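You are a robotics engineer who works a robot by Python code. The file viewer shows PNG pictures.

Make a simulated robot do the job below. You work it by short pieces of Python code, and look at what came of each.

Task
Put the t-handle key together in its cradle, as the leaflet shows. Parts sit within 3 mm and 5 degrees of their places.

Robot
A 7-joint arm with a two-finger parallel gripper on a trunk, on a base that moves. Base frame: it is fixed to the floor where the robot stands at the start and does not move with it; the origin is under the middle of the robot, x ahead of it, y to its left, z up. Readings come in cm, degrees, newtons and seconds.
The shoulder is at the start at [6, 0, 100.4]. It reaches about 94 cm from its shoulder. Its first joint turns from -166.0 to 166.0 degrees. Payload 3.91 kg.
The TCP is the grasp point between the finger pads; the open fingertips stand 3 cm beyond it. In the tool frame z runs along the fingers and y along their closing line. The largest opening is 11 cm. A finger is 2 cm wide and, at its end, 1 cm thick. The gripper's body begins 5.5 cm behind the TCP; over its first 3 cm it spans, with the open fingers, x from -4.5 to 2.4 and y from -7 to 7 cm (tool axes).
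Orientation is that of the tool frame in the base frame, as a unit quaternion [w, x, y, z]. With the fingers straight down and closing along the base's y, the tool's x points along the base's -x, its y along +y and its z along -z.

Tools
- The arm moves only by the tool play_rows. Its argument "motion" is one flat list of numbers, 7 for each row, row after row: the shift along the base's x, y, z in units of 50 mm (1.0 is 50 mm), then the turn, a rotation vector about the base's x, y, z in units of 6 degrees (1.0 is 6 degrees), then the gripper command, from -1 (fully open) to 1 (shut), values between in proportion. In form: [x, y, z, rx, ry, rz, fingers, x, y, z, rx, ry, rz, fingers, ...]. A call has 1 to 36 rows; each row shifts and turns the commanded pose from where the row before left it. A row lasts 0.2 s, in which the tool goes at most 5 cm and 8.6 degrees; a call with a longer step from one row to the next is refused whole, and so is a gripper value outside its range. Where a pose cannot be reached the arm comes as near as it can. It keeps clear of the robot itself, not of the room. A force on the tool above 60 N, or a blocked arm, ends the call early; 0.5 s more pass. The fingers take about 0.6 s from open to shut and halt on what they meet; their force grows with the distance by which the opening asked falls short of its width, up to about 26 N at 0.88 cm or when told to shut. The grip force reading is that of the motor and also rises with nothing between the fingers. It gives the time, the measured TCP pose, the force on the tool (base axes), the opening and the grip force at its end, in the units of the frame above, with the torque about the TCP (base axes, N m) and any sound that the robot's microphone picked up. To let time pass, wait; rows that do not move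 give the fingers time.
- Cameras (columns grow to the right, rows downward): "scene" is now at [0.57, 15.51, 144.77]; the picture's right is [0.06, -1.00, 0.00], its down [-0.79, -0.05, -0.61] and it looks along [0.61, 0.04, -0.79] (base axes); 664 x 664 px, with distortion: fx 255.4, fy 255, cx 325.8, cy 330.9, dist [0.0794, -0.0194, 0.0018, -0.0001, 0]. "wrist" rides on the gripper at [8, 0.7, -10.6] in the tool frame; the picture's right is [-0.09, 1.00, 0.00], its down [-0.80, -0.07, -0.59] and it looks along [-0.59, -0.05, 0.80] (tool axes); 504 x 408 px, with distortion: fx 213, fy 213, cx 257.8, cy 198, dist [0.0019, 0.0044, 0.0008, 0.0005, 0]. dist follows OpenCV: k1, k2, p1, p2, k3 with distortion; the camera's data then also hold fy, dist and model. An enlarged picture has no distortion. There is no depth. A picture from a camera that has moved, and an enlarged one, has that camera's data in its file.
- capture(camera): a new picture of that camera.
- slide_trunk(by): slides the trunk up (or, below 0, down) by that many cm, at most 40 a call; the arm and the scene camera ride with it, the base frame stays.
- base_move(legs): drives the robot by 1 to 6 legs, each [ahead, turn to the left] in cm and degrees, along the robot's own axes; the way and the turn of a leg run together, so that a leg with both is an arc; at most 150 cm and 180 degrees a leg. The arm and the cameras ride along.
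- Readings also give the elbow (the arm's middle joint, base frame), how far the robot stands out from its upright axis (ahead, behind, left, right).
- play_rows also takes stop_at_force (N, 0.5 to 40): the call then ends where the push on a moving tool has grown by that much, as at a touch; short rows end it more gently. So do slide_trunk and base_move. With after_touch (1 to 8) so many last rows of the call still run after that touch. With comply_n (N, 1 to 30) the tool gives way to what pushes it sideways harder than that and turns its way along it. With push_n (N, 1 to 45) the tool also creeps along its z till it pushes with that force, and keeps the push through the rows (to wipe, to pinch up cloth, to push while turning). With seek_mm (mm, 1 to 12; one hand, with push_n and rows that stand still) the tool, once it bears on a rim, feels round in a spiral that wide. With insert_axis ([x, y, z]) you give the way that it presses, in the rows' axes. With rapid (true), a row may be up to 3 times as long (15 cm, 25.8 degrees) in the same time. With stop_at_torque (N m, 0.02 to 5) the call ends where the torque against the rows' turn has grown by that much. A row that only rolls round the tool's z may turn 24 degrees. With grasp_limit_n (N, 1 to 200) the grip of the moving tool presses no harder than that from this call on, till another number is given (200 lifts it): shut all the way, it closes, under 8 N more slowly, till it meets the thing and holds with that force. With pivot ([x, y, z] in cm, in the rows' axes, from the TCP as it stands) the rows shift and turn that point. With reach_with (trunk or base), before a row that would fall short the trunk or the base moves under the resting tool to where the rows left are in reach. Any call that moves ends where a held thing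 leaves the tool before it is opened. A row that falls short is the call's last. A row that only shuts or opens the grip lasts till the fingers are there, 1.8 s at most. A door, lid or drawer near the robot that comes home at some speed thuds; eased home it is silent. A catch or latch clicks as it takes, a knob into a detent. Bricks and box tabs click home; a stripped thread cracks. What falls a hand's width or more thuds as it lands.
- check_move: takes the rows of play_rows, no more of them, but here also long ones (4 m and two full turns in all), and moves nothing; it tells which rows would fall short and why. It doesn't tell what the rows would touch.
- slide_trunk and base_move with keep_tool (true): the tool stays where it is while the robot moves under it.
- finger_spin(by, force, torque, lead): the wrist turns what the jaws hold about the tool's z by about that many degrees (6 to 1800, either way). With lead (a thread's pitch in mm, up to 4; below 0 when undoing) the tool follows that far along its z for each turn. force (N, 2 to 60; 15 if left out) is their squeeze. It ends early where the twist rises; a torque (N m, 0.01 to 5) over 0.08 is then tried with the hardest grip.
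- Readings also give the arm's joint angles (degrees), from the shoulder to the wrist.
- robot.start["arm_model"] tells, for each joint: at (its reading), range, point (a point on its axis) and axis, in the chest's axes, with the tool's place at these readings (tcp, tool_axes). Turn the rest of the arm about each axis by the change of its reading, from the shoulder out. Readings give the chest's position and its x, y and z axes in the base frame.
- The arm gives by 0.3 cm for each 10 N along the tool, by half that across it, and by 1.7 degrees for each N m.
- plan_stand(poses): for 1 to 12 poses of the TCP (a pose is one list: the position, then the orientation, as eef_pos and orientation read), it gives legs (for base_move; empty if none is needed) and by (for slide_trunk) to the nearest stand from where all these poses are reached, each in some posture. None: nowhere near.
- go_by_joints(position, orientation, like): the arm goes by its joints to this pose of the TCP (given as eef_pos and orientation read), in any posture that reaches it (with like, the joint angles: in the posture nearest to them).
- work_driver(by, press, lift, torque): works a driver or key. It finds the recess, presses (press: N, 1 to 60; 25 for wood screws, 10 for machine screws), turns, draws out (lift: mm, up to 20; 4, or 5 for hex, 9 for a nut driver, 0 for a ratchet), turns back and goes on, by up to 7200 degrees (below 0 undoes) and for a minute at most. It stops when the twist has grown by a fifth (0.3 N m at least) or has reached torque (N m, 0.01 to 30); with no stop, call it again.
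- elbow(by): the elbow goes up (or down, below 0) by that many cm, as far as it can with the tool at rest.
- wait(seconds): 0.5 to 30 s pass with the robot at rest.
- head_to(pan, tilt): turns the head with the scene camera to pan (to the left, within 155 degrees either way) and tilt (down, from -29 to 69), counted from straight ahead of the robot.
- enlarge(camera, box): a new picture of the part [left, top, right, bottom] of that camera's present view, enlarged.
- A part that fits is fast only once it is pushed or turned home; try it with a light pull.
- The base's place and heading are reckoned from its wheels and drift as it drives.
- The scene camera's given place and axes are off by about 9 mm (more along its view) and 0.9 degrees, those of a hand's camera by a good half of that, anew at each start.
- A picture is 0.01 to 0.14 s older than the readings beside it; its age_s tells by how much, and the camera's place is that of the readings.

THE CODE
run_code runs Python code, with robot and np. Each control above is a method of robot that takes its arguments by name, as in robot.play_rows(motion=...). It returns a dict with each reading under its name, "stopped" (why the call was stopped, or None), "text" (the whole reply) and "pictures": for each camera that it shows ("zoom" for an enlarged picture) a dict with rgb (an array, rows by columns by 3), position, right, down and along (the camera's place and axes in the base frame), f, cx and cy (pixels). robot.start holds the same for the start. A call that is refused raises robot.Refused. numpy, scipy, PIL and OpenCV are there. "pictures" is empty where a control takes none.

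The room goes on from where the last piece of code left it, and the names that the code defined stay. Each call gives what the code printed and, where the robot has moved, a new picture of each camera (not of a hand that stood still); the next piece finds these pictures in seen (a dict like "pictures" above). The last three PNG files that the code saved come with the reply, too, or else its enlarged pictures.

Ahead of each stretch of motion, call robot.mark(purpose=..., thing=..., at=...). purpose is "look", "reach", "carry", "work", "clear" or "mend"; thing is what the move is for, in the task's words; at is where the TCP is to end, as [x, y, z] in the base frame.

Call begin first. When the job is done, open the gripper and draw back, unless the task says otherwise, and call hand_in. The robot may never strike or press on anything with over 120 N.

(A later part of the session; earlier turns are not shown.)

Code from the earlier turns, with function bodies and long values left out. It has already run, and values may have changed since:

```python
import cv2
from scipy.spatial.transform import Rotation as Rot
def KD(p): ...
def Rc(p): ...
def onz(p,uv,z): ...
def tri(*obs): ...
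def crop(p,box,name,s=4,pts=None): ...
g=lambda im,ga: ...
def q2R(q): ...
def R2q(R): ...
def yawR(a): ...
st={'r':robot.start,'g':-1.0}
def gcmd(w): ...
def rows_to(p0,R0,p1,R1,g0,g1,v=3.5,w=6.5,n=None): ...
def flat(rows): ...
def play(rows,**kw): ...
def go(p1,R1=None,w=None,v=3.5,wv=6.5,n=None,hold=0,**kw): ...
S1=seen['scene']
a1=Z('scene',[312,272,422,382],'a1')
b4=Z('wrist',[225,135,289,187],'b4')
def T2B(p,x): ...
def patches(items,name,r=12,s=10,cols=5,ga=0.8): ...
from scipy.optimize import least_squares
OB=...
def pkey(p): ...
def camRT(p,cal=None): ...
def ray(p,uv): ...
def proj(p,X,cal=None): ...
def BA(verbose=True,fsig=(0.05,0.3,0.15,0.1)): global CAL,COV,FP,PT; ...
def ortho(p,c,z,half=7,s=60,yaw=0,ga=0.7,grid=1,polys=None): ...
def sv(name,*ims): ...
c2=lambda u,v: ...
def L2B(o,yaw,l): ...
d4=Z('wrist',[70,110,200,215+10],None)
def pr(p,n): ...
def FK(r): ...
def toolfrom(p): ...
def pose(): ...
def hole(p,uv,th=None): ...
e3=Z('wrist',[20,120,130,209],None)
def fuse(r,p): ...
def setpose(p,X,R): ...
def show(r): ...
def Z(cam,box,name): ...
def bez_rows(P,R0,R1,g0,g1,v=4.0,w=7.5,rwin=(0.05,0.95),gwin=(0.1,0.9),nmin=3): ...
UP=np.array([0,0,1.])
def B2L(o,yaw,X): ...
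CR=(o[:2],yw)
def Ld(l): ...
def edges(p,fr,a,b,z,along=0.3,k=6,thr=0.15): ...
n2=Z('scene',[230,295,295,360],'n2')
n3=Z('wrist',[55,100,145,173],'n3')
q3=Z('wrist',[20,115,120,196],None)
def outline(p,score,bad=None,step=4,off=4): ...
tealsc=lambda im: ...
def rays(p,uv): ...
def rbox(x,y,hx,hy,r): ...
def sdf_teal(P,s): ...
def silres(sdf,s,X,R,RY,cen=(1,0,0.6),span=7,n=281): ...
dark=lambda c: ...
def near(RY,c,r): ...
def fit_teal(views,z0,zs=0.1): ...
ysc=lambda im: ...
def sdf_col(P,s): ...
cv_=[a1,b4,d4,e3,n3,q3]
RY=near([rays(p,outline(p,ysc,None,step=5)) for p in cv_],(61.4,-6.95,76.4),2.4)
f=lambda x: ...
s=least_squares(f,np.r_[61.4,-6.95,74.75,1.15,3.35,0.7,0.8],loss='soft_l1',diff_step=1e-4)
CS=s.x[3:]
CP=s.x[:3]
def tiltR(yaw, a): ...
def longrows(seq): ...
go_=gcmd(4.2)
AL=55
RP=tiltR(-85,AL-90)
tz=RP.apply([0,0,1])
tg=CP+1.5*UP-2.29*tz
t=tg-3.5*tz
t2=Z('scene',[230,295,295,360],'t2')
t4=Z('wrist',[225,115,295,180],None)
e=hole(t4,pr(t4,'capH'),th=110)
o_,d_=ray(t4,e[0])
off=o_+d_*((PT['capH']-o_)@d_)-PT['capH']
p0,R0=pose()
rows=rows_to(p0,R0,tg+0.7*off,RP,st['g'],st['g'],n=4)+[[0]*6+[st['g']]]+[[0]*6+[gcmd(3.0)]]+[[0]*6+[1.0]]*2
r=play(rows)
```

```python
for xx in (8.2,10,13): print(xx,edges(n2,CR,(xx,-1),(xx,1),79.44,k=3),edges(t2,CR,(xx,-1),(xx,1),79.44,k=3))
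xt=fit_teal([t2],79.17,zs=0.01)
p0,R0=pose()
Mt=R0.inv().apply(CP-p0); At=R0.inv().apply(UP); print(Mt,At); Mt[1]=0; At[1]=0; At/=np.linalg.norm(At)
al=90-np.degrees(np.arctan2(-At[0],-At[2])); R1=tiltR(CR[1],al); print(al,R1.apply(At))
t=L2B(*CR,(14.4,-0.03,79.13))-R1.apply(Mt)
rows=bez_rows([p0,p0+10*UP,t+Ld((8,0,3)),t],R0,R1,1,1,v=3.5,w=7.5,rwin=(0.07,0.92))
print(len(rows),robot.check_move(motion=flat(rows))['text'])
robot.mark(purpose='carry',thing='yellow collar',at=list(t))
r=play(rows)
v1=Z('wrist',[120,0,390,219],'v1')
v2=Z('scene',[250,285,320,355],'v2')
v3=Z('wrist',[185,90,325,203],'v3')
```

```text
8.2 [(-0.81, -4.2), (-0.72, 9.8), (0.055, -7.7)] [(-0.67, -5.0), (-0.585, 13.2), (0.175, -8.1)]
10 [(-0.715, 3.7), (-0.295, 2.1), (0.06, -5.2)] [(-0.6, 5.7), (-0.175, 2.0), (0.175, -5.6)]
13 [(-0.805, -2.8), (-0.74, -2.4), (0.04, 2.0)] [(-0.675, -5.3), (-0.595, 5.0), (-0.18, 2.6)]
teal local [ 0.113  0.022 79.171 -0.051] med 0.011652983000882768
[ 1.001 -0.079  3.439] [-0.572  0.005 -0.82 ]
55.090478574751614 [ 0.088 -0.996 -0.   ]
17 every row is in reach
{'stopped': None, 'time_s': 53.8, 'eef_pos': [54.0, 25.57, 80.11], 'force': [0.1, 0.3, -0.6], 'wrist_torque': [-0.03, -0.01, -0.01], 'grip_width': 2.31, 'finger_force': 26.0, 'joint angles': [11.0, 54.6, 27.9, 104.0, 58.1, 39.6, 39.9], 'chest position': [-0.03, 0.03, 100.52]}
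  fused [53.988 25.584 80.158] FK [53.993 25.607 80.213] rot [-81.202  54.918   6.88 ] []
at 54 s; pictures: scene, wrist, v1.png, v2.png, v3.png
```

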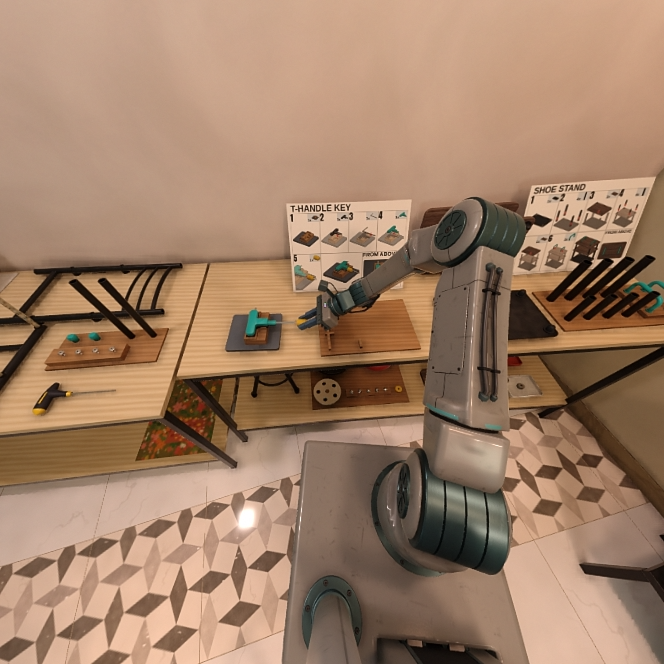

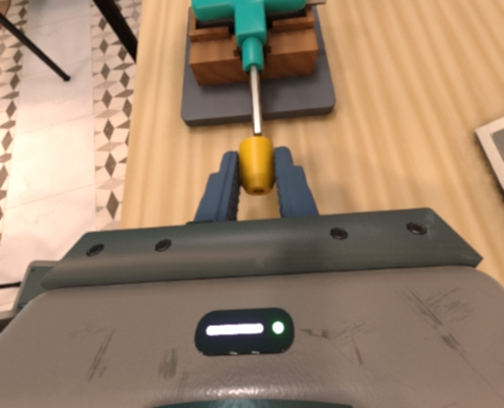

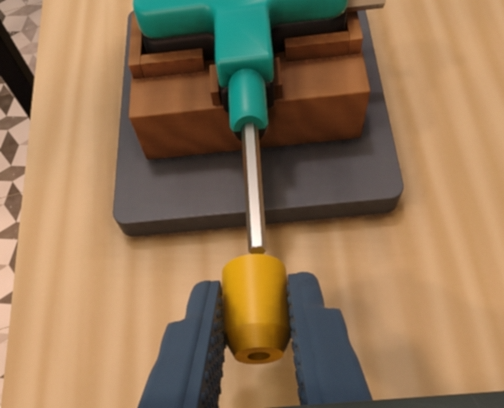

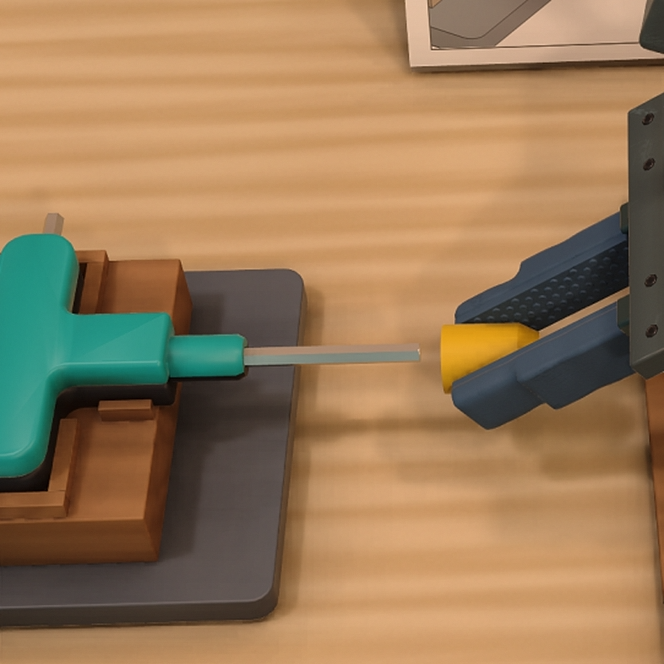

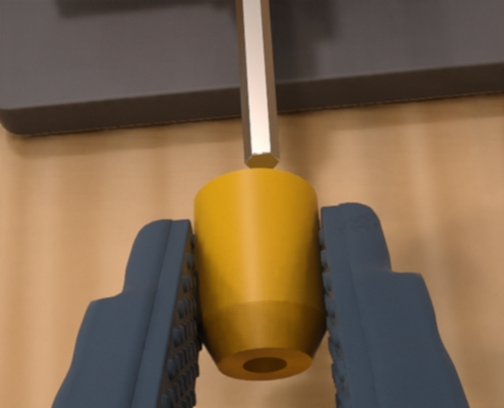

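```python
v4=Z('scene',[272,304,310,342],'v4'); v5=Z('wrist',[210,122,305,199],'v5'); v6=Z('wrist',[180,30,325,147],None)
it=[(n,v6,pr(v6,n)) for n in ('frN','frF')]+[('kt',p,tuple(proj(p,L2B(*CR,(13.63,-0.18,79.44)))[0].round(1))) for p in (v4,v5)]+[(n,v1,pr(v1,n)) for n in ('wN2','wF2')]
patches(it,'pt',r=20,s=6,cols=6,ga=0.7)
```

```text
at 54 s; pictures: v4.png, v5.png, pt.png
```

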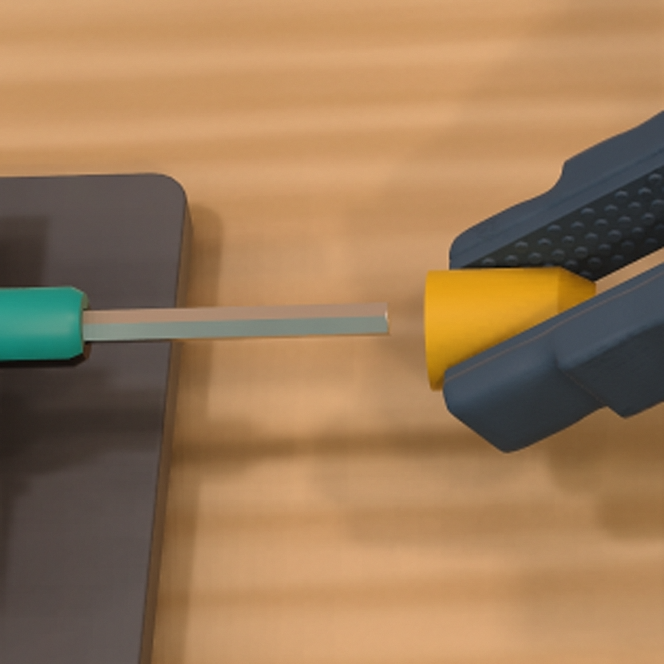

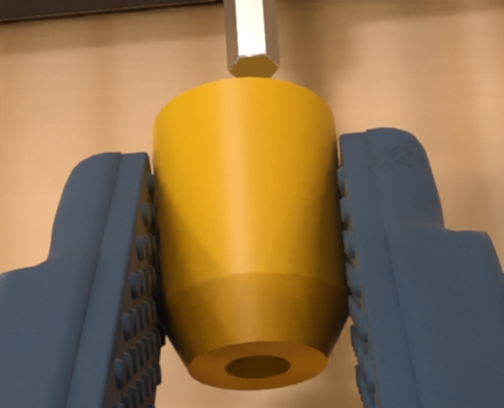

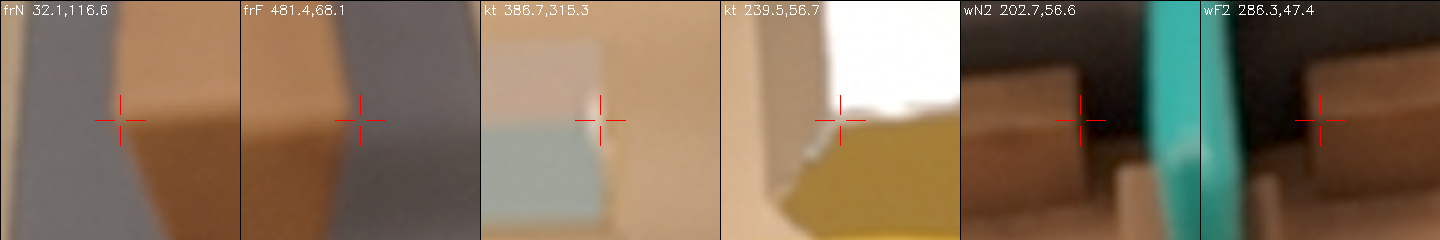

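```python
OB['frN'].append((v6,(31.0,116.0)));OB['frF'].append((v6,(479.4,69.0)));OB['wN2'].append((v1,(201.9,57.4)));OB['wF2'].append((v1,(284.6,48.3)))
OB['kt2']=[(v4,(385.8,315.5)),(v5,(238.3,56.5))]
BA(False); print(B2L(*CR,PT['kt2']),B2L(*CR,PT['inN']))
def keyaxis(pw,ps,xs):
    out=[]
    for xx in xs:
        ew=[e for e,_ in edges(pw,CR,(xx,-0.6),(xx,0.6),79.13,k=4)]; yw=(ew[0]+ew[-1])/2
        es=edges(ps,CR,(xx,-0.8),(xx,0.8),79.13,k=4); print(xx,ew,es)
    return out
keyaxis(v6,v4,(8.4,10,11.5,13))
def fit_col(views,x0,tsig=0.4):
    UV=[outline(p,ysc,(lambda c:c[0]<c[2]+25) if p['cam']=='scene' else None,step=3) for p in views]
    for i,p in enumerate(views):
        if p['cam']=='scene':   # far edge, seen against the far finger
            u=outline(p,ysc,lambda c:c[0]>=c[2]+25,step=3)
            l=np.array([B2L(*CR,onz(p,q,79.13)) for q in u]); UV[i]=np.r_[UV[i],u[(l[:,1]>1.3)&(l[:,0]<x0+2.4)]]
    RY=near([rays(p,u) for p,u in zip(views,UV)],L2B(*CR,(x0+1.6,0,79.13)),2.4)
    def Rx(x): return Rot.from_euler('z',CR[1]+x[3],degrees=True)*Rot.from_euler('y',90-x[4],degrees=True)
    s=least_squares(lambda x:silres(sdf_col,CS+np.r_[x[5:9]-1],L2B(*CR,x[:3]-1),Rx(x-1),RY,cen=(0,0,1.6),span=3,n=121)/0.01,np.array([x0,0,79.13,0,0,0,0,0,0.])+1,loss='cauchy',diff_step=[1e-4,1e-3,2e-5,1e-2,1e-2,1e-3,1e-3,1e-3,1e-3]); x=s.x-1
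    ax=Rot.from_euler('z',-CR[1],degrees=True).apply(Rx(x).apply(UP))
    print('collar mouth',x[:3],'yaw,pitch(nose up)',x[3:5],'dshape',x[5:],'hole entry',x[:3]+2.6*ax,'med',np.median(abs(s.fun))*0.01,[len(d) for o,d in RY])
    return x
x=fit_col([v5,v4],14.4)
p0,R0=pose(); a_=Rot.from_euler('z',-CR[1],degrees=True).apply(R0.apply(At)); print('kin',B2L(*CR,p0+R0.apply(Mt)),np.degrees(a_[1:]))
```

```text
cost 18.641315136964657 scene [-0.28   0.037  1.764  0.11  -0.376  0.414] [0.159 0.164 0.108 0.111 0.104 0.058] 
wrist [ 0.071  0.911  0.667 -0.059 -0.14   0.378] [0.033 0.049 0.069 0.109 0.092 0.079] 
fing [-0.024  0.063 -0.014 -0.013] [0.038 0.026 0.084 0.021]
[('fing', 'w', [-1.3, -1.7]), ('fing', 'w', [0.2, 1.9]), ('fing', 'w', [0.3, 1.6]), ('fing', 'w', [2.3, -2.2]), ('fing', 's', [-2.3, -0.2])]
[13.602 -0.17  79.418] [-1.333 -5.119 78.637]
8.4 [-0.345, -0.185, 0.185, 0.365] [(-0.435, -4.6), (-0.36, 11.0), (0.07, 2.3), (0.425, -6.7)]
10 [-0.34, -0.19, 0.185, 0.365] [(-0.43, -1.7), (-0.36, 4.2), (0.07, 2.6), (0.42, -3.7)]
11.5 [-0.345, -0.19, 0.185, 0.36] [(-0.43, -4.9), (-0.36, 3.4), (0.07, 3.0), (0.425, 1.4)]
13 [-0.34, -0.19, 0.185, 0.355] [(-0.43, -4.3), (-0.36, 3.5), (0.065, 2.5), (0.42, -1.1)]
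collar mouth [14.424 -0.209 79.116] yaw,pitch(nose up) [ 0.089 -1.551] dshape [-0.102  0.085  0.299 -0.077] hole entry [17.023 -0.205 79.046] med 0.023089222979155943 [452, 63]
kin [14.384 -0.213 79.018] [ 0.002 -0.116]
at 54 s; pictures: none, as the robot has not moved
```

```python
from scipy.ndimage import gaussian_filter1d
def Rcol(x): return Rot.from_euler('z',CR[1]+x[3],degrees=True)*Rot.from_euler('y',90-x[4],degrees=True)
def colpts(x,p,keyin=False):
    # model points (collar frame: -x up, y far side) with tangents
    R_,H,hc,rt=1.195,3.3,0.72,0.845; o,_=camRT(p); ol=Rcol(x).inv().apply(o-L2B(*CR,x[:3])); P=[];T=[]
    def arc(r,z,angs):
        for a in np.radians(angs): P.append([-r*np.cos(a),r*np.sin(a),z]);T.append([np.sin(a),np.cos(a),0])
    a0=np.degrees(np.arctan2(ol[1],-ol[0])); da=np.degrees(np.arccos(R_/np.hypot(*ol[:2])))
    def line(a,zs):
        a=np.radians(a)
        for z in zs: P.append([-R_*np.cos(a),R_*np.sin(a),z]);T.append([0,0,1])
    if p['cam']=='wrist':
        arc(R_,0,np.r_[-70:-20:3,22:75:3]); line(a0+da,np.arange(0.05,0.6,0.05)); line(a0-da,np.arange(0.05,2.0,0.1))
        arc(rt,H,np.r_[115:145:4,215:250:4] if keyin else np.r_[115:250:4])
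        if not keyin: arc(0.395,H,np.r_[0:360:10])
    else:
        arc(R_,0,a0+np.r_[-55:85:4]); line(a0+da,np.arange(0.1,2.5,0.06))
    return np.array(P),np.array(T)
def fit_col(views,x0,keyin=False,tsig=0.5,name='fit'):
    x=np.array(x0,float)
    for rng in (8,4,3):
        obs=[]
        for p in views:
            P,T=colpts(x,p,keyin); W=lambda Q:L2B(*CR,x[:3])+Rcol(x).apply(Q)
            uv=proj(p,W(P)); tt=proj(p,W(P+0.01*T))-uv; tt/=np.linalg.norm(tt,axis=1,keepdims=True); nv=np.c_[-tt[:,1],tt[:,0]]
            ts=np.arange(-rng-2,rng+2.01,0.1); im=p['rgb'].astype(np.float32); col=0
            for k in (-1,0,1):
                m=(uv[:,None]+nv[:,None]*ts[None,:,None]+k*tt[:,None]).astype(np.float32); col=col+cv2.remap(im,m[...,0],m[...,1],cv2.INTER_LINEAR)
            mag=np.linalg.norm(gaussian_filter1d(col,9,axis=1,order=1),axis=2)[:,20:-20]
            obs.append((p,P,nv,uv+nv*ts[20:-20][mag.argmax(1)][:,None]))
        def f(y):
            r=np.concatenate([((proj(p,L2B(*CR,y[:3])+Rcol(y).apply(P))-q)*nv).sum(1) for p,P,nv,q in obs])
            return np.r_[np.sign(r)*np.sqrt(np.log1p(r*r))/2,(y[3:]-x0[3:])/tsig]
        s=least_squares(f,x); x=s.x
    ax=Rot.from_euler('z',-CR[1],degrees=True).apply(Rcol(x).apply(UP))
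    print('collar mouth',x[:3],'yaw,nose-up',x[3:],'hole entry',x[:3]+2.6*ax,'med px',np.median(abs(s.fun))*2)
    if name:
        ims=[]
        for p,P,nv,q in obs:
            im=p['rgb'].copy()
            for u in proj(p,L2B(*CR,x[:3])+Rcol(x).apply(P)): cv2.circle(im,tuple(np.round(u).astype(int)),1,(255,0,0),-1)
            ims.append(np.pad(im,((0,664-im.shape[0]),(0,0),(0,0))))
        sv(name,*ims)
    return x
xc=fit_col([v5,v4],[14.42,-0.21,79.08,0,0])
```

```text
collar mouth [14.435 -0.184 78.955] yaw,nose-up [-0.08  -0.262] hole entry [17.035 -0.188 78.943] med px 0.28921687657903117
at 54 s; pictures: fit.png
```

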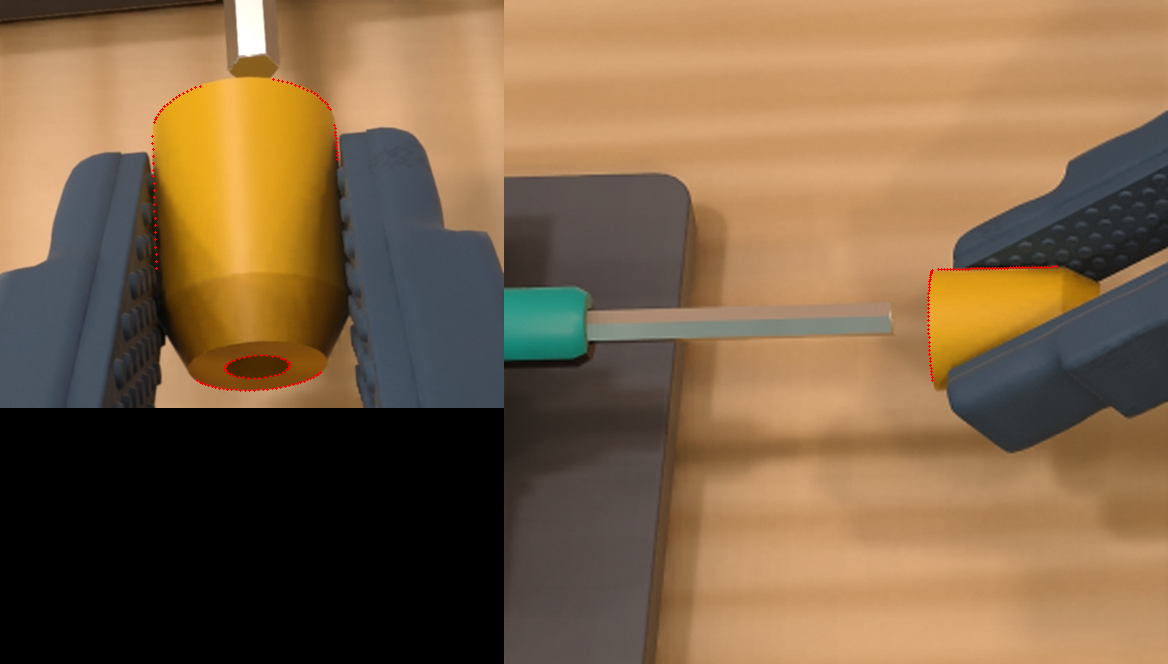

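```python
def lrow(d,gc=1): return list(Ld(d)/5)+[0,0,0,gc]
robot.mark(purpose='work',thing='yellow collar (slide along the key onto the neck)',at=list(pose()[0]+Ld((-9.35,0.19,0.17))))
rows=[lrow((-0.3,0.1,0.09)),lrow((-0.5,0.09,0.08))]+[lrow((-0.5,0,0))]*4+[lrow((-0.2,0,0))]
r=play(rows,stop_at_force=3)
def look(xm,keyin=False):
    global y1,y2,y3
    c=proj(S1|{'cam':'scene'},L2B(*CR,(xm,0,79.1)))[0]
    y1=Z('scene',[int(c[0])-19,int(c[1])-19,int(c[0])+19,int(c[1])+19],None); y2=Z('wrist',[190,95,325,204],None); y3=Z('wrist',[130,0,380,202],'y3')
    return fit_col([y2,y1],[xm,0,79.12,0,-0.2],keyin=keyin)
xc=look(11.43); keyaxis(y2,y1,(9.5,10.3))
```

```text
{'stopped': None, 'time_s': 55.5, 'eef_pos': [54.04, 28.47, 80.4], 'force': [-0.5, -0.9, -0.2], 'wrist_torque': [0.02, 0.0, 0.03], 'grip_width': 2.31, 'finger_force': 26.2, 'joint angles': [8.2, 55.1, 28.9, 102.8, 59.3, 37.7, 41.3], 'chest position': [-0.02, 0.04, 100.52]}
  fused [53.988 28.56  80.386] FK [53.948 28.601 80.428] rot [-81.115  54.871   7.024] []
collar mouth [11.476  0.043 79.209] yaw,nose-up [ 0.071 -0.461] hole entry [14.076  0.046 79.189] med px 0.30588875679844146
9.5 [-0.375, -0.225, 0.15, 0.33] [(-0.35, 7.5), (0.08, 2.9), (0.34, 0.9), (0.42, -8.0)]
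10.3 [-0.375, -0.225, 0.15, 0.33] [(-0.44, -1.4), (-0.34, 4.0), (0.075, 2.2), (0.435, -4.8)]
at 56 s; pictures: scene, wrist, y3.png, fit.png
```

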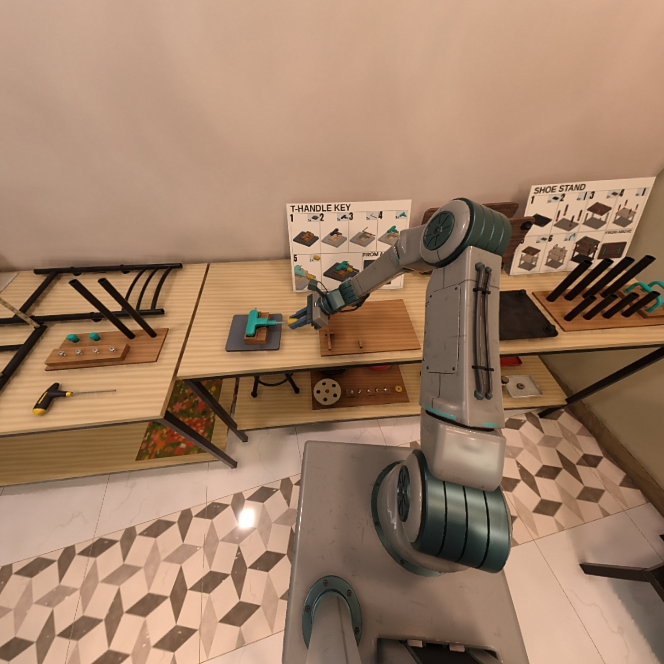

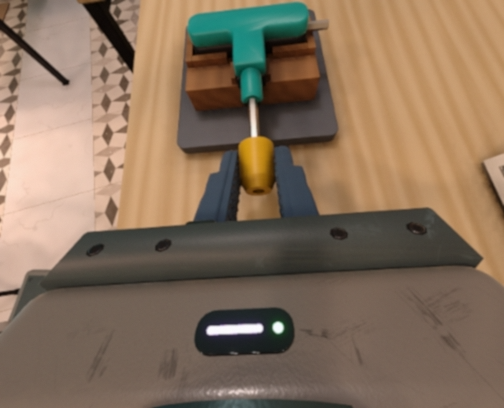

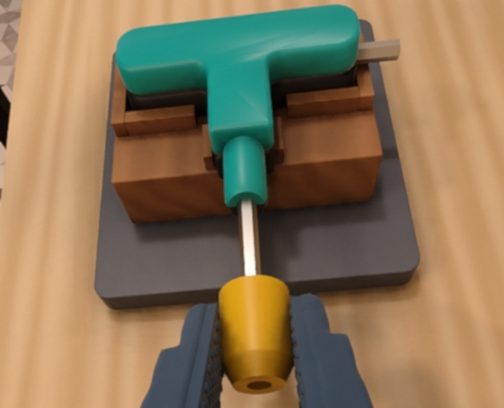

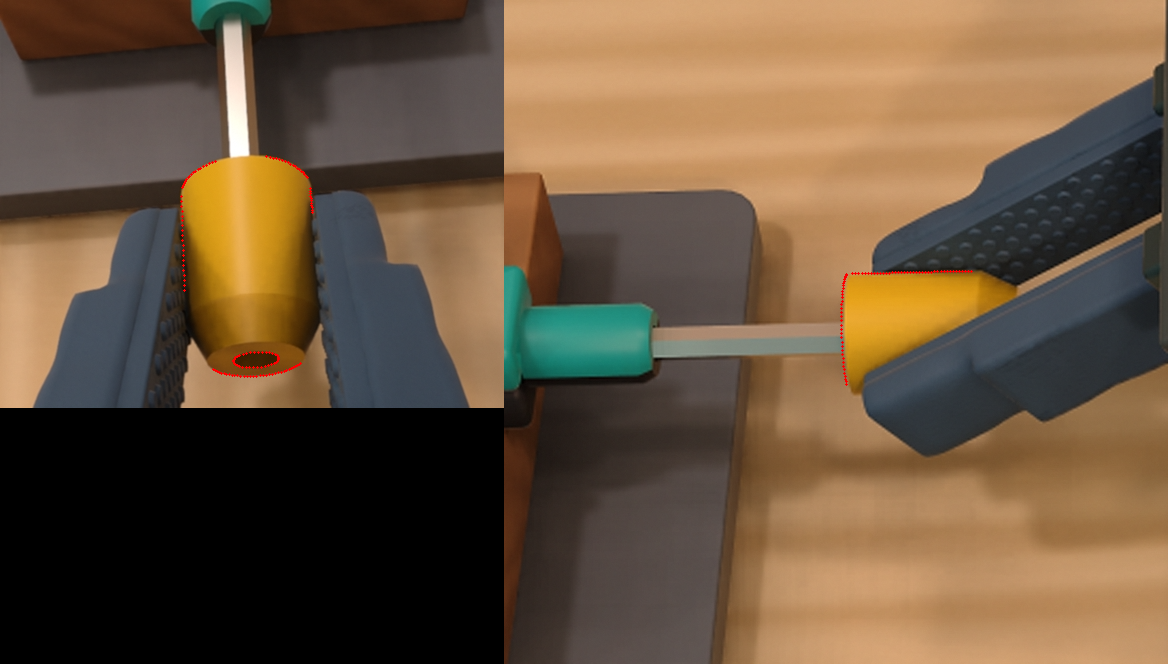

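```python
rows=[lrow((-0.1,-0.045,-0.015)),lrow((-0.12,-0.02,-0.005))]+[lrow((-0.15,0,0))]*4+[lrow((-0.3,0,0))]*2+[lrow((-0.45,0,0))]*4+[lrow((-0.2,0,0))]
r=play(rows,stop_at_force=3)
p0,R0=pose(); xm=B2L(*CR,p0+R0.apply(Mt)); print(xm)
xc=look(xm[0]+0.05,keyin=xm[0]<10.5); keyaxis(y2,y1,(9.5,10.3) if xm[0]>10.5 else (12.3,13))
```

```text
{'stopped': None, 'time_s': 58.6, 'eef_pos': [53.66, 31.98, 80.37], 'force': [0.4, 0.0, -0.8], 'wrist_torque': [0.0, 0.0, 0.02], 'grip_width': 2.31, 'finger_force': 26.1, 'joint angles': [5.1, 55.9, 30.1, 101.6, 60.9, 35.1, 42.3], 'chest position': [-0.02, 0.03, 100.52]}
  fused [53.647 31.961 80.381] FK [53.614 31.954 80.443] rot [-81.139  54.854   6.999] []
[ 8.003  0.004 79.238]
collar mouth [ 8.075  0.003 79.23 ] yaw,nose-up [ 0.17  -0.653] hole entry [10.675  0.011 79.2  ] med px 0.5066239811719825
12.3 [-0.25, 0.005, 0.12, 0.305] [(0.01, 0.4), (0.08, 0.7), (0.215, 0.7)]
Traceback (most recent call last):
  File "code53", line 5, in <module>
    xc=look(xm[0]+0.05,keyin=xm[0]<10.5); keyaxis(y2,y1,(9.5,10.3) if xm[0]>10.5 else (12.3,13))
                                          ~~~~~~~^^^^^^^^^^^^^^^^^^^^^^^^^^^^^^^^^^^^^^^^^^^^^^^
  File "code50", line 8, in keyaxis
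    ew=[e for e,_ in edges(pw,CR,(xx,-0.6),(xx,0.6),79.13,k=4)]; yw=(ew[0]+ew[-1])/2
                                                                     ~~^^^
IndexError: list index out of range
at 59 s; pictures: scene, wrist, y3.png, fit.png
```

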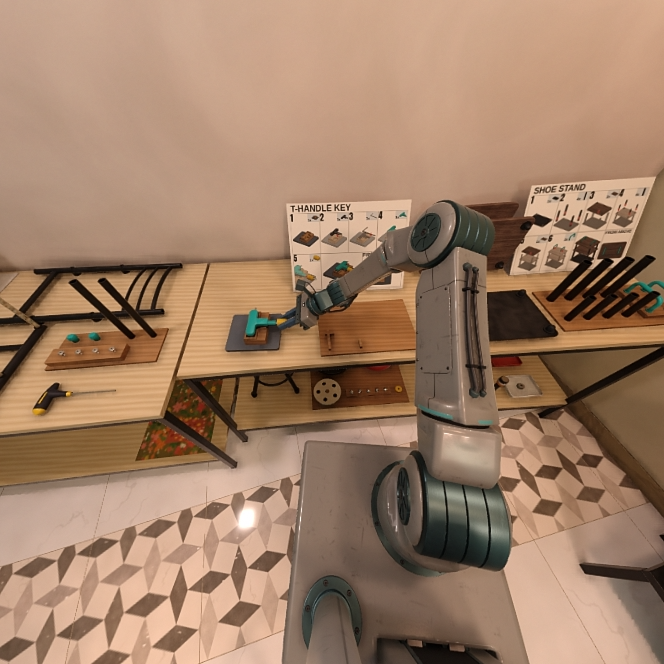

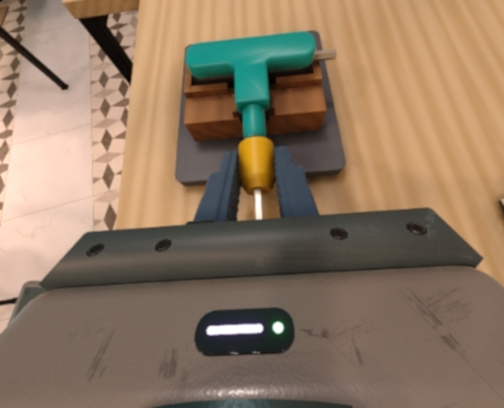

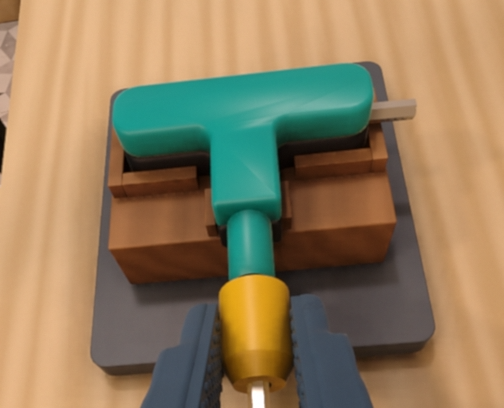

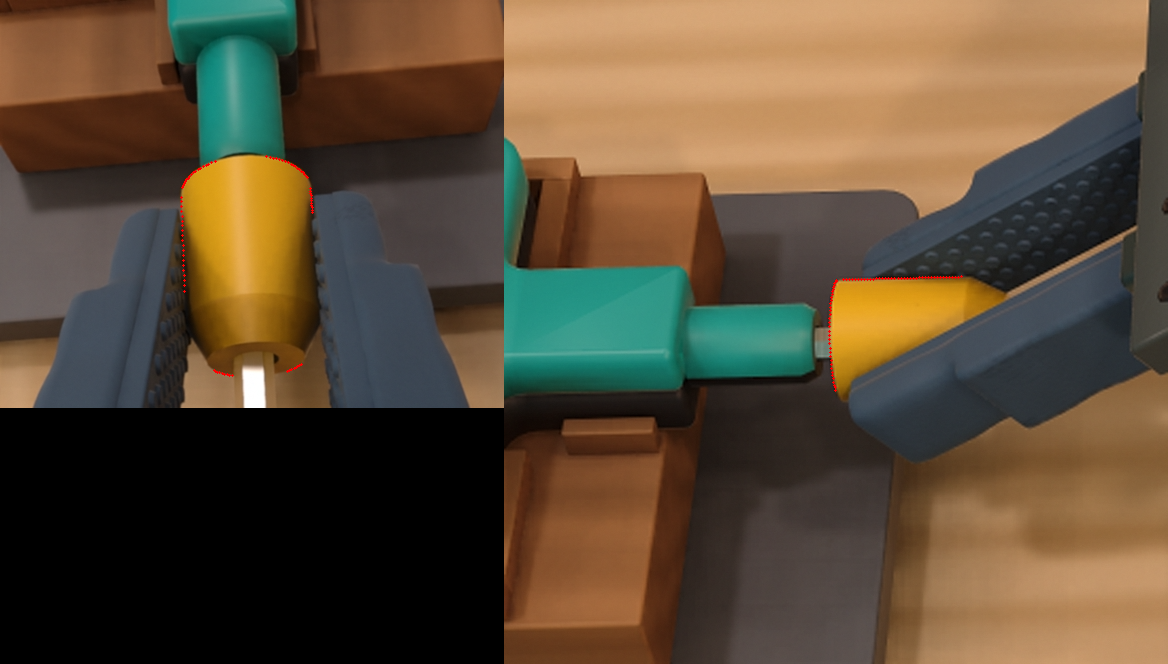

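```python
print(edges(y2,CR,(6.3,-1.0),(6.3,1.0),79.13,k=2))
rows=[lrow((-0.15,-0.015,-0.04)),lrow((-0.2,-0.005,-0.025))]+[lrow((-0.2,0,0))]*2+[lrow((-0.3,0,0))]*6+[lrow((-0.15,0,0))]*7
r=play(rows,stop_at_force=8)
p0,R0=pose(); xm=B2L(*CR,p0+R0.apply(Mt)); print(xm)
xc=look(xm[0]+0.05,keyin=True)
y4=Z('scene',[230,295,295,360],'y4')
```

```text
[(-0.845, 9.7), (0.785, -7.2)]
{'stopped': "stopped in row 17: the force on the tool changed by as much as was asked; the commanded pose now lies on the row's line, as far along as the tool got", 'time_s': 62.8, 'eef_pos': [53.5, 35.14, 80.28], 'force': [-0.3, -1.2, -0.5], 'wrist_torque': [-0.02, 0.0, 0.0], 'grip_width': 2.31, 'finger_force': 25.9, 'joint angles': [2.1, 56.8, 30.9, 99.9, 62.1, 32.9, 43.6], 'chest position': [-0.02, 0.02, 100.52]}
  fused [53.467 35.018 80.352] FK [53.458 34.966 80.41 ] rot [-81.44   54.819   6.757] ['heard: snap', "stopped in row 17: the force on the tool changed by as much as was asked; the commanded pose now lies on the row's line, as far along as the tool got"]
[ 4.943  0.104 79.205]
collar mouth [ 4.963  0.095 79.104] yaw,nose-up [-0.056 -0.404] hole entry [ 7.563  0.093 79.086] med px 0.4914298432181571
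at 63 s; pictures: scene, wrist, y3.png, fit.png, y4.png
```

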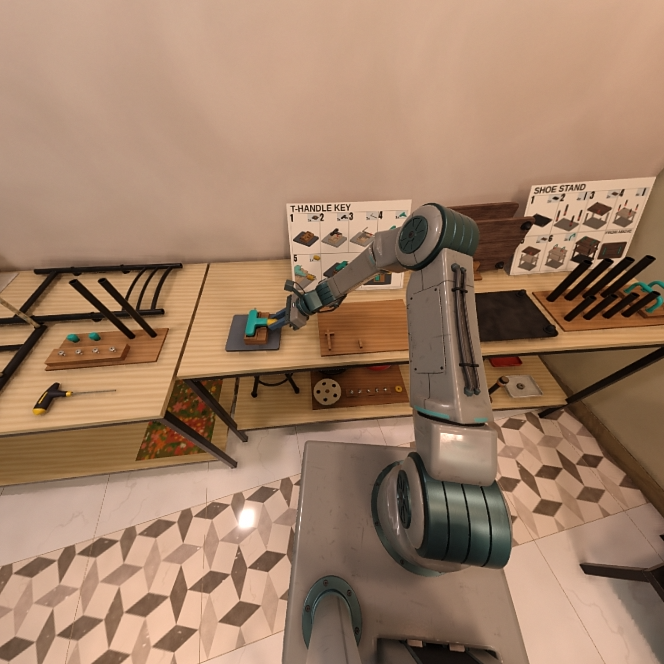

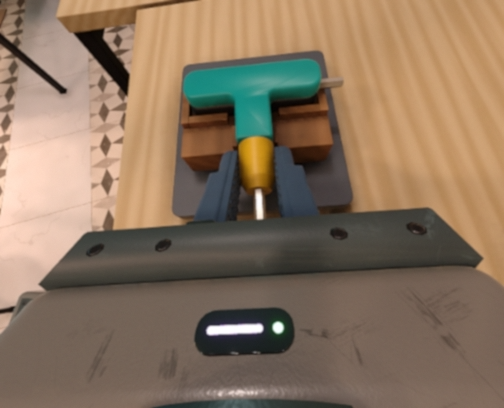

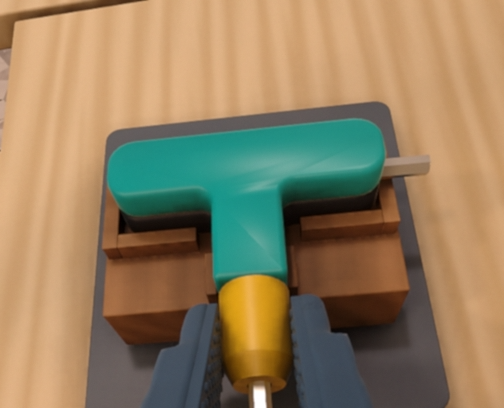

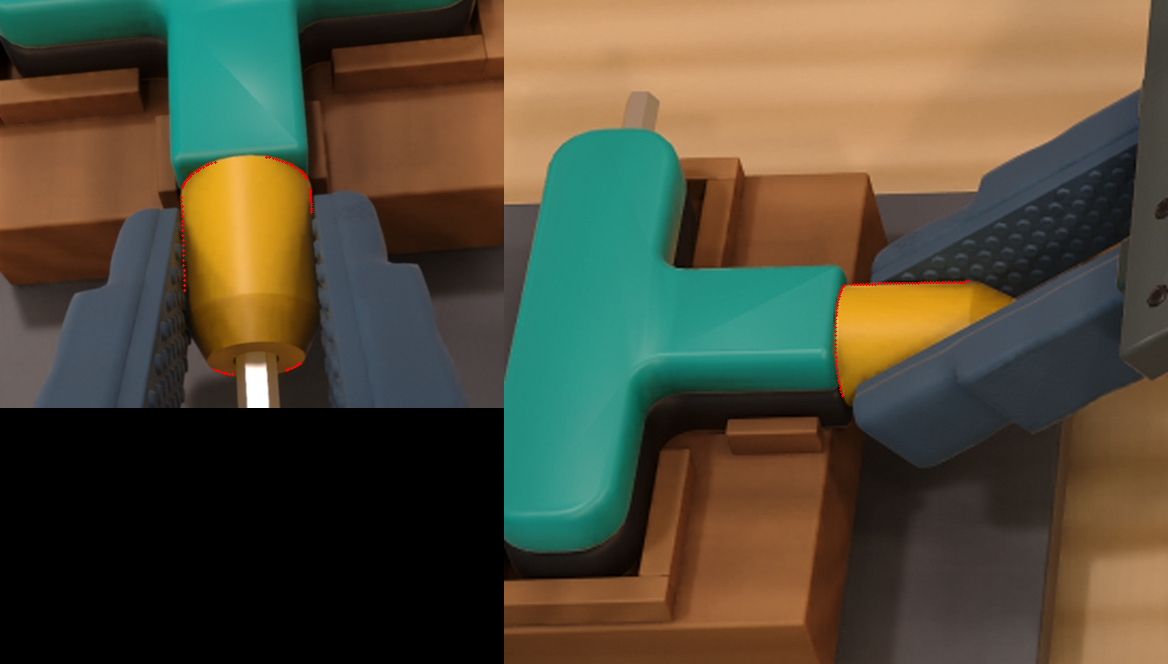

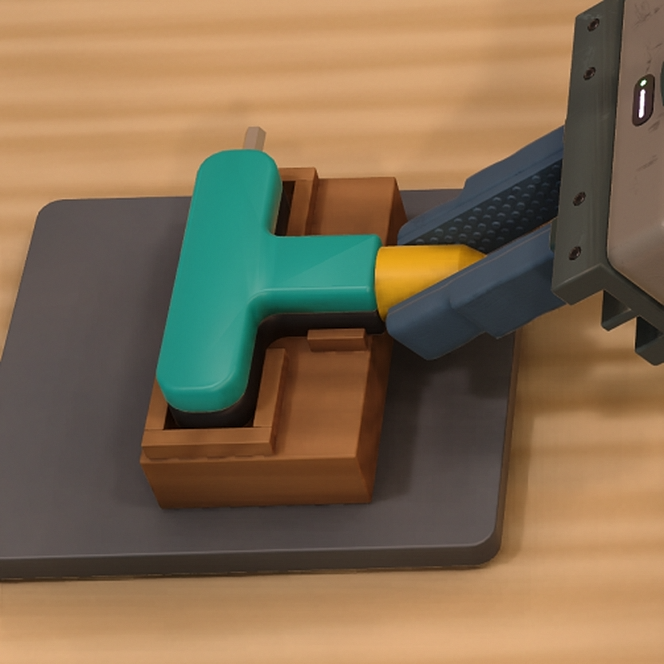

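```python
robot.mark(purpose='work',thing='yellow collar (light pull)',at=list(pose()[0]+Ld((0.2,0,0))))
r=play([lrow((0.16,-0.02,0))]*2+[[0]*6+[1]]*3,stop_at_force=8)
p0,R0=pose(); xm=B2L(*CR,p0+R0.apply(Mt)); print(xm)
xc=look(xm[0]+0.03,keyin=True)
y5=Z('scene',[230,295,295,360],'y5')
fit_teal([y4],79.17,zs=0.01);fit_teal([y5],79.17,zs=0.01)
```

```text
{'stopped': None, 'time_s': 63.9, 'eef_pos': [53.37, 34.76, 80.3], 'force': [0.1, 0.6, 0.1], 'wrist_torque': [0.0, 0.01, -0.02], 'grip_width': 2.31, 'finger_force': 25.6, 'joint angles': [2.4, 56.8, 31.1, 100.2, 62.1, 33.0, 43.2], 'chest position': [-0.03, 0.04, 100.52]}
  fused [53.325 34.83  80.367] FK [53.289 34.881 80.432] rot [-81.073  54.936   7.01 ] ['mean force: [0.12, 1.1, 0.15]']
[ 5.116 -0.065 79.228]
collar mouth [ 5.148 -0.059 79.105] yaw,nose-up [ 0.174 -0.618] hole entry [ 7.747 -0.051 79.077] med px 0.5957880716269379
teal local [-0.035  0.045 79.171 -0.133] med 0.009869346675292953
teal local [ 0.114 -0.056 79.171 -0.09 ] med 0.011743993986222894
at 64 s; pictures: scene, wrist, y3.png, fit.png, y5.png
```

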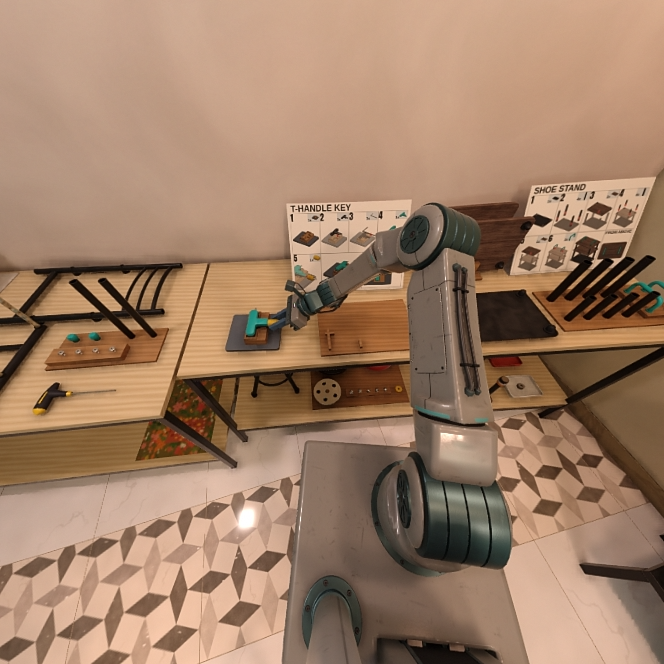

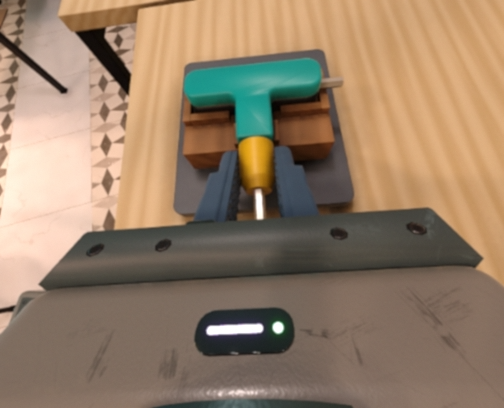

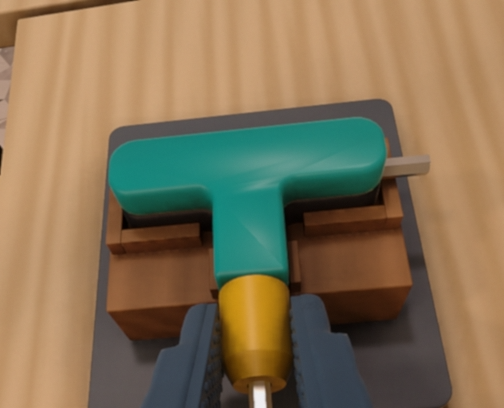

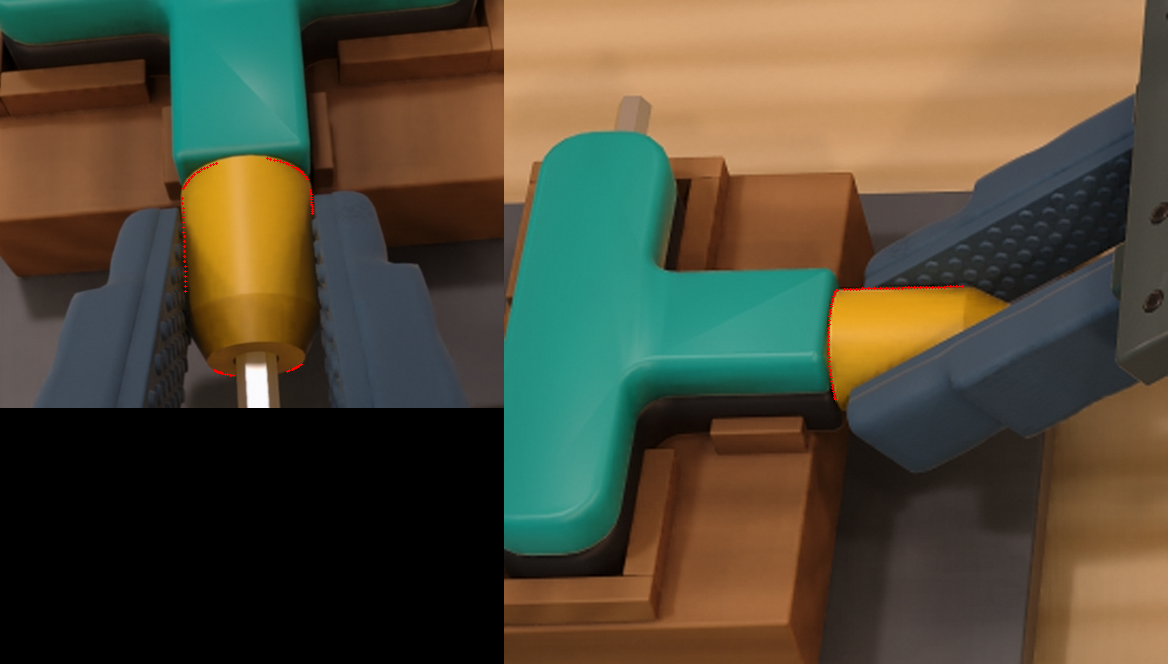

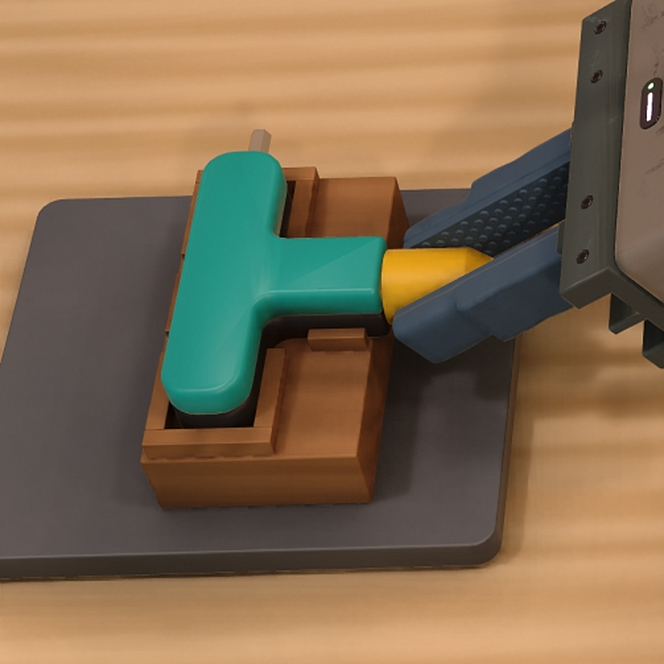

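```python
p0,R0=pose(); go_=gcmd(4.5); t=p0+Ld((10,0,12)); tz=R0.apply([0,0,1])
robot.mark(purpose='clear',thing='finished t-handle key',at=list(t))
r=play([lrow((-0.06,0,0),go_)])
assert r['grip_width']>3.6
r=play(bez_rows([p0,p0-4*tz+1.5*UP,t],R0,R0,go_,-1,v=3.5,gwin=(0.2,1.0)))
F1=Z('scene',[230,295,295,360],'F1'); F2=Z('wrist',[170,70,340,208],'F2')
fit_teal([F1],79.17,zs=0.01); fit_teal([F1,F2],79.17)
print('key',edges(F1,CR,(10,-1),(10,1),79.44,k=3),'short end',edges(F1,CR,(0.1,6),(0.1,7.2),79.44,along=0.08,k=1))
print('collar start',edges(F1,CR,(4.6,0),(5.6,0),80.3,along=0.1,k=2))
S9=robot.capture(camera='scene')['pictures']['scene']
sv('cmp',np.vstack([cv2.resize(p['rgb'][170:440,0:664],None,fx=2,fy=2) for p in (S1,S9)]))
```

```text
{'stopped': None, 'time_s': 64.6, 'eef_pos': [53.32, 34.81, 80.25], 'force': [-0.7, -0.8, -0.4], 'wrist_torque': [0.0, 0.0, 0.0], 'grip_width': 4.49, 'finger_force': 0.1, 'joint angles': [2.4, 56.9, 31.1, 100.3, 62.2, 32.8, 43.0], 'chest position': [-0.02, 0.04, 100.52]}
  fused [53.274 34.84  80.235] FK [53.245 34.86  80.285] rot [-81.202  54.882   6.926] []
{'stopped': None, 'time_s': 66.5, 'eef_pos': [54.24, 24.92, 92.14], 'force': [0.1, -0.7, -0.2], 'wrist_torque': [0.0, 0.0, 0.0], 'grip_width': 11.01, 'finger_force': 0.1, 'joint angles': [11.2, 39.4, 27.2, 105.0, 55.2, 48.6, 52.9], 'chest position': [-0.02, 0.04, 100.52]}
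  fused [54.268 24.902 92.195] FK [54.3   24.922 92.233] rot [-81.271  54.894   6.794] []
teal local [ 0.116 -0.059 79.171 -0.121] med 0.010468078849122884
teal local [ 0.13  -0.092 79.227 -0.146] med 0.023136838619056722
key [(-0.69, 4.0), (-0.26, 1.9), (0.08, -5.3)] short end [(6.655, 2.5)]
collar start [(5.1, -6.2), (5.155, 14.8)]
at 66 s; pictures: scene, wrist, F1.png, F2.png, cmp.png
```

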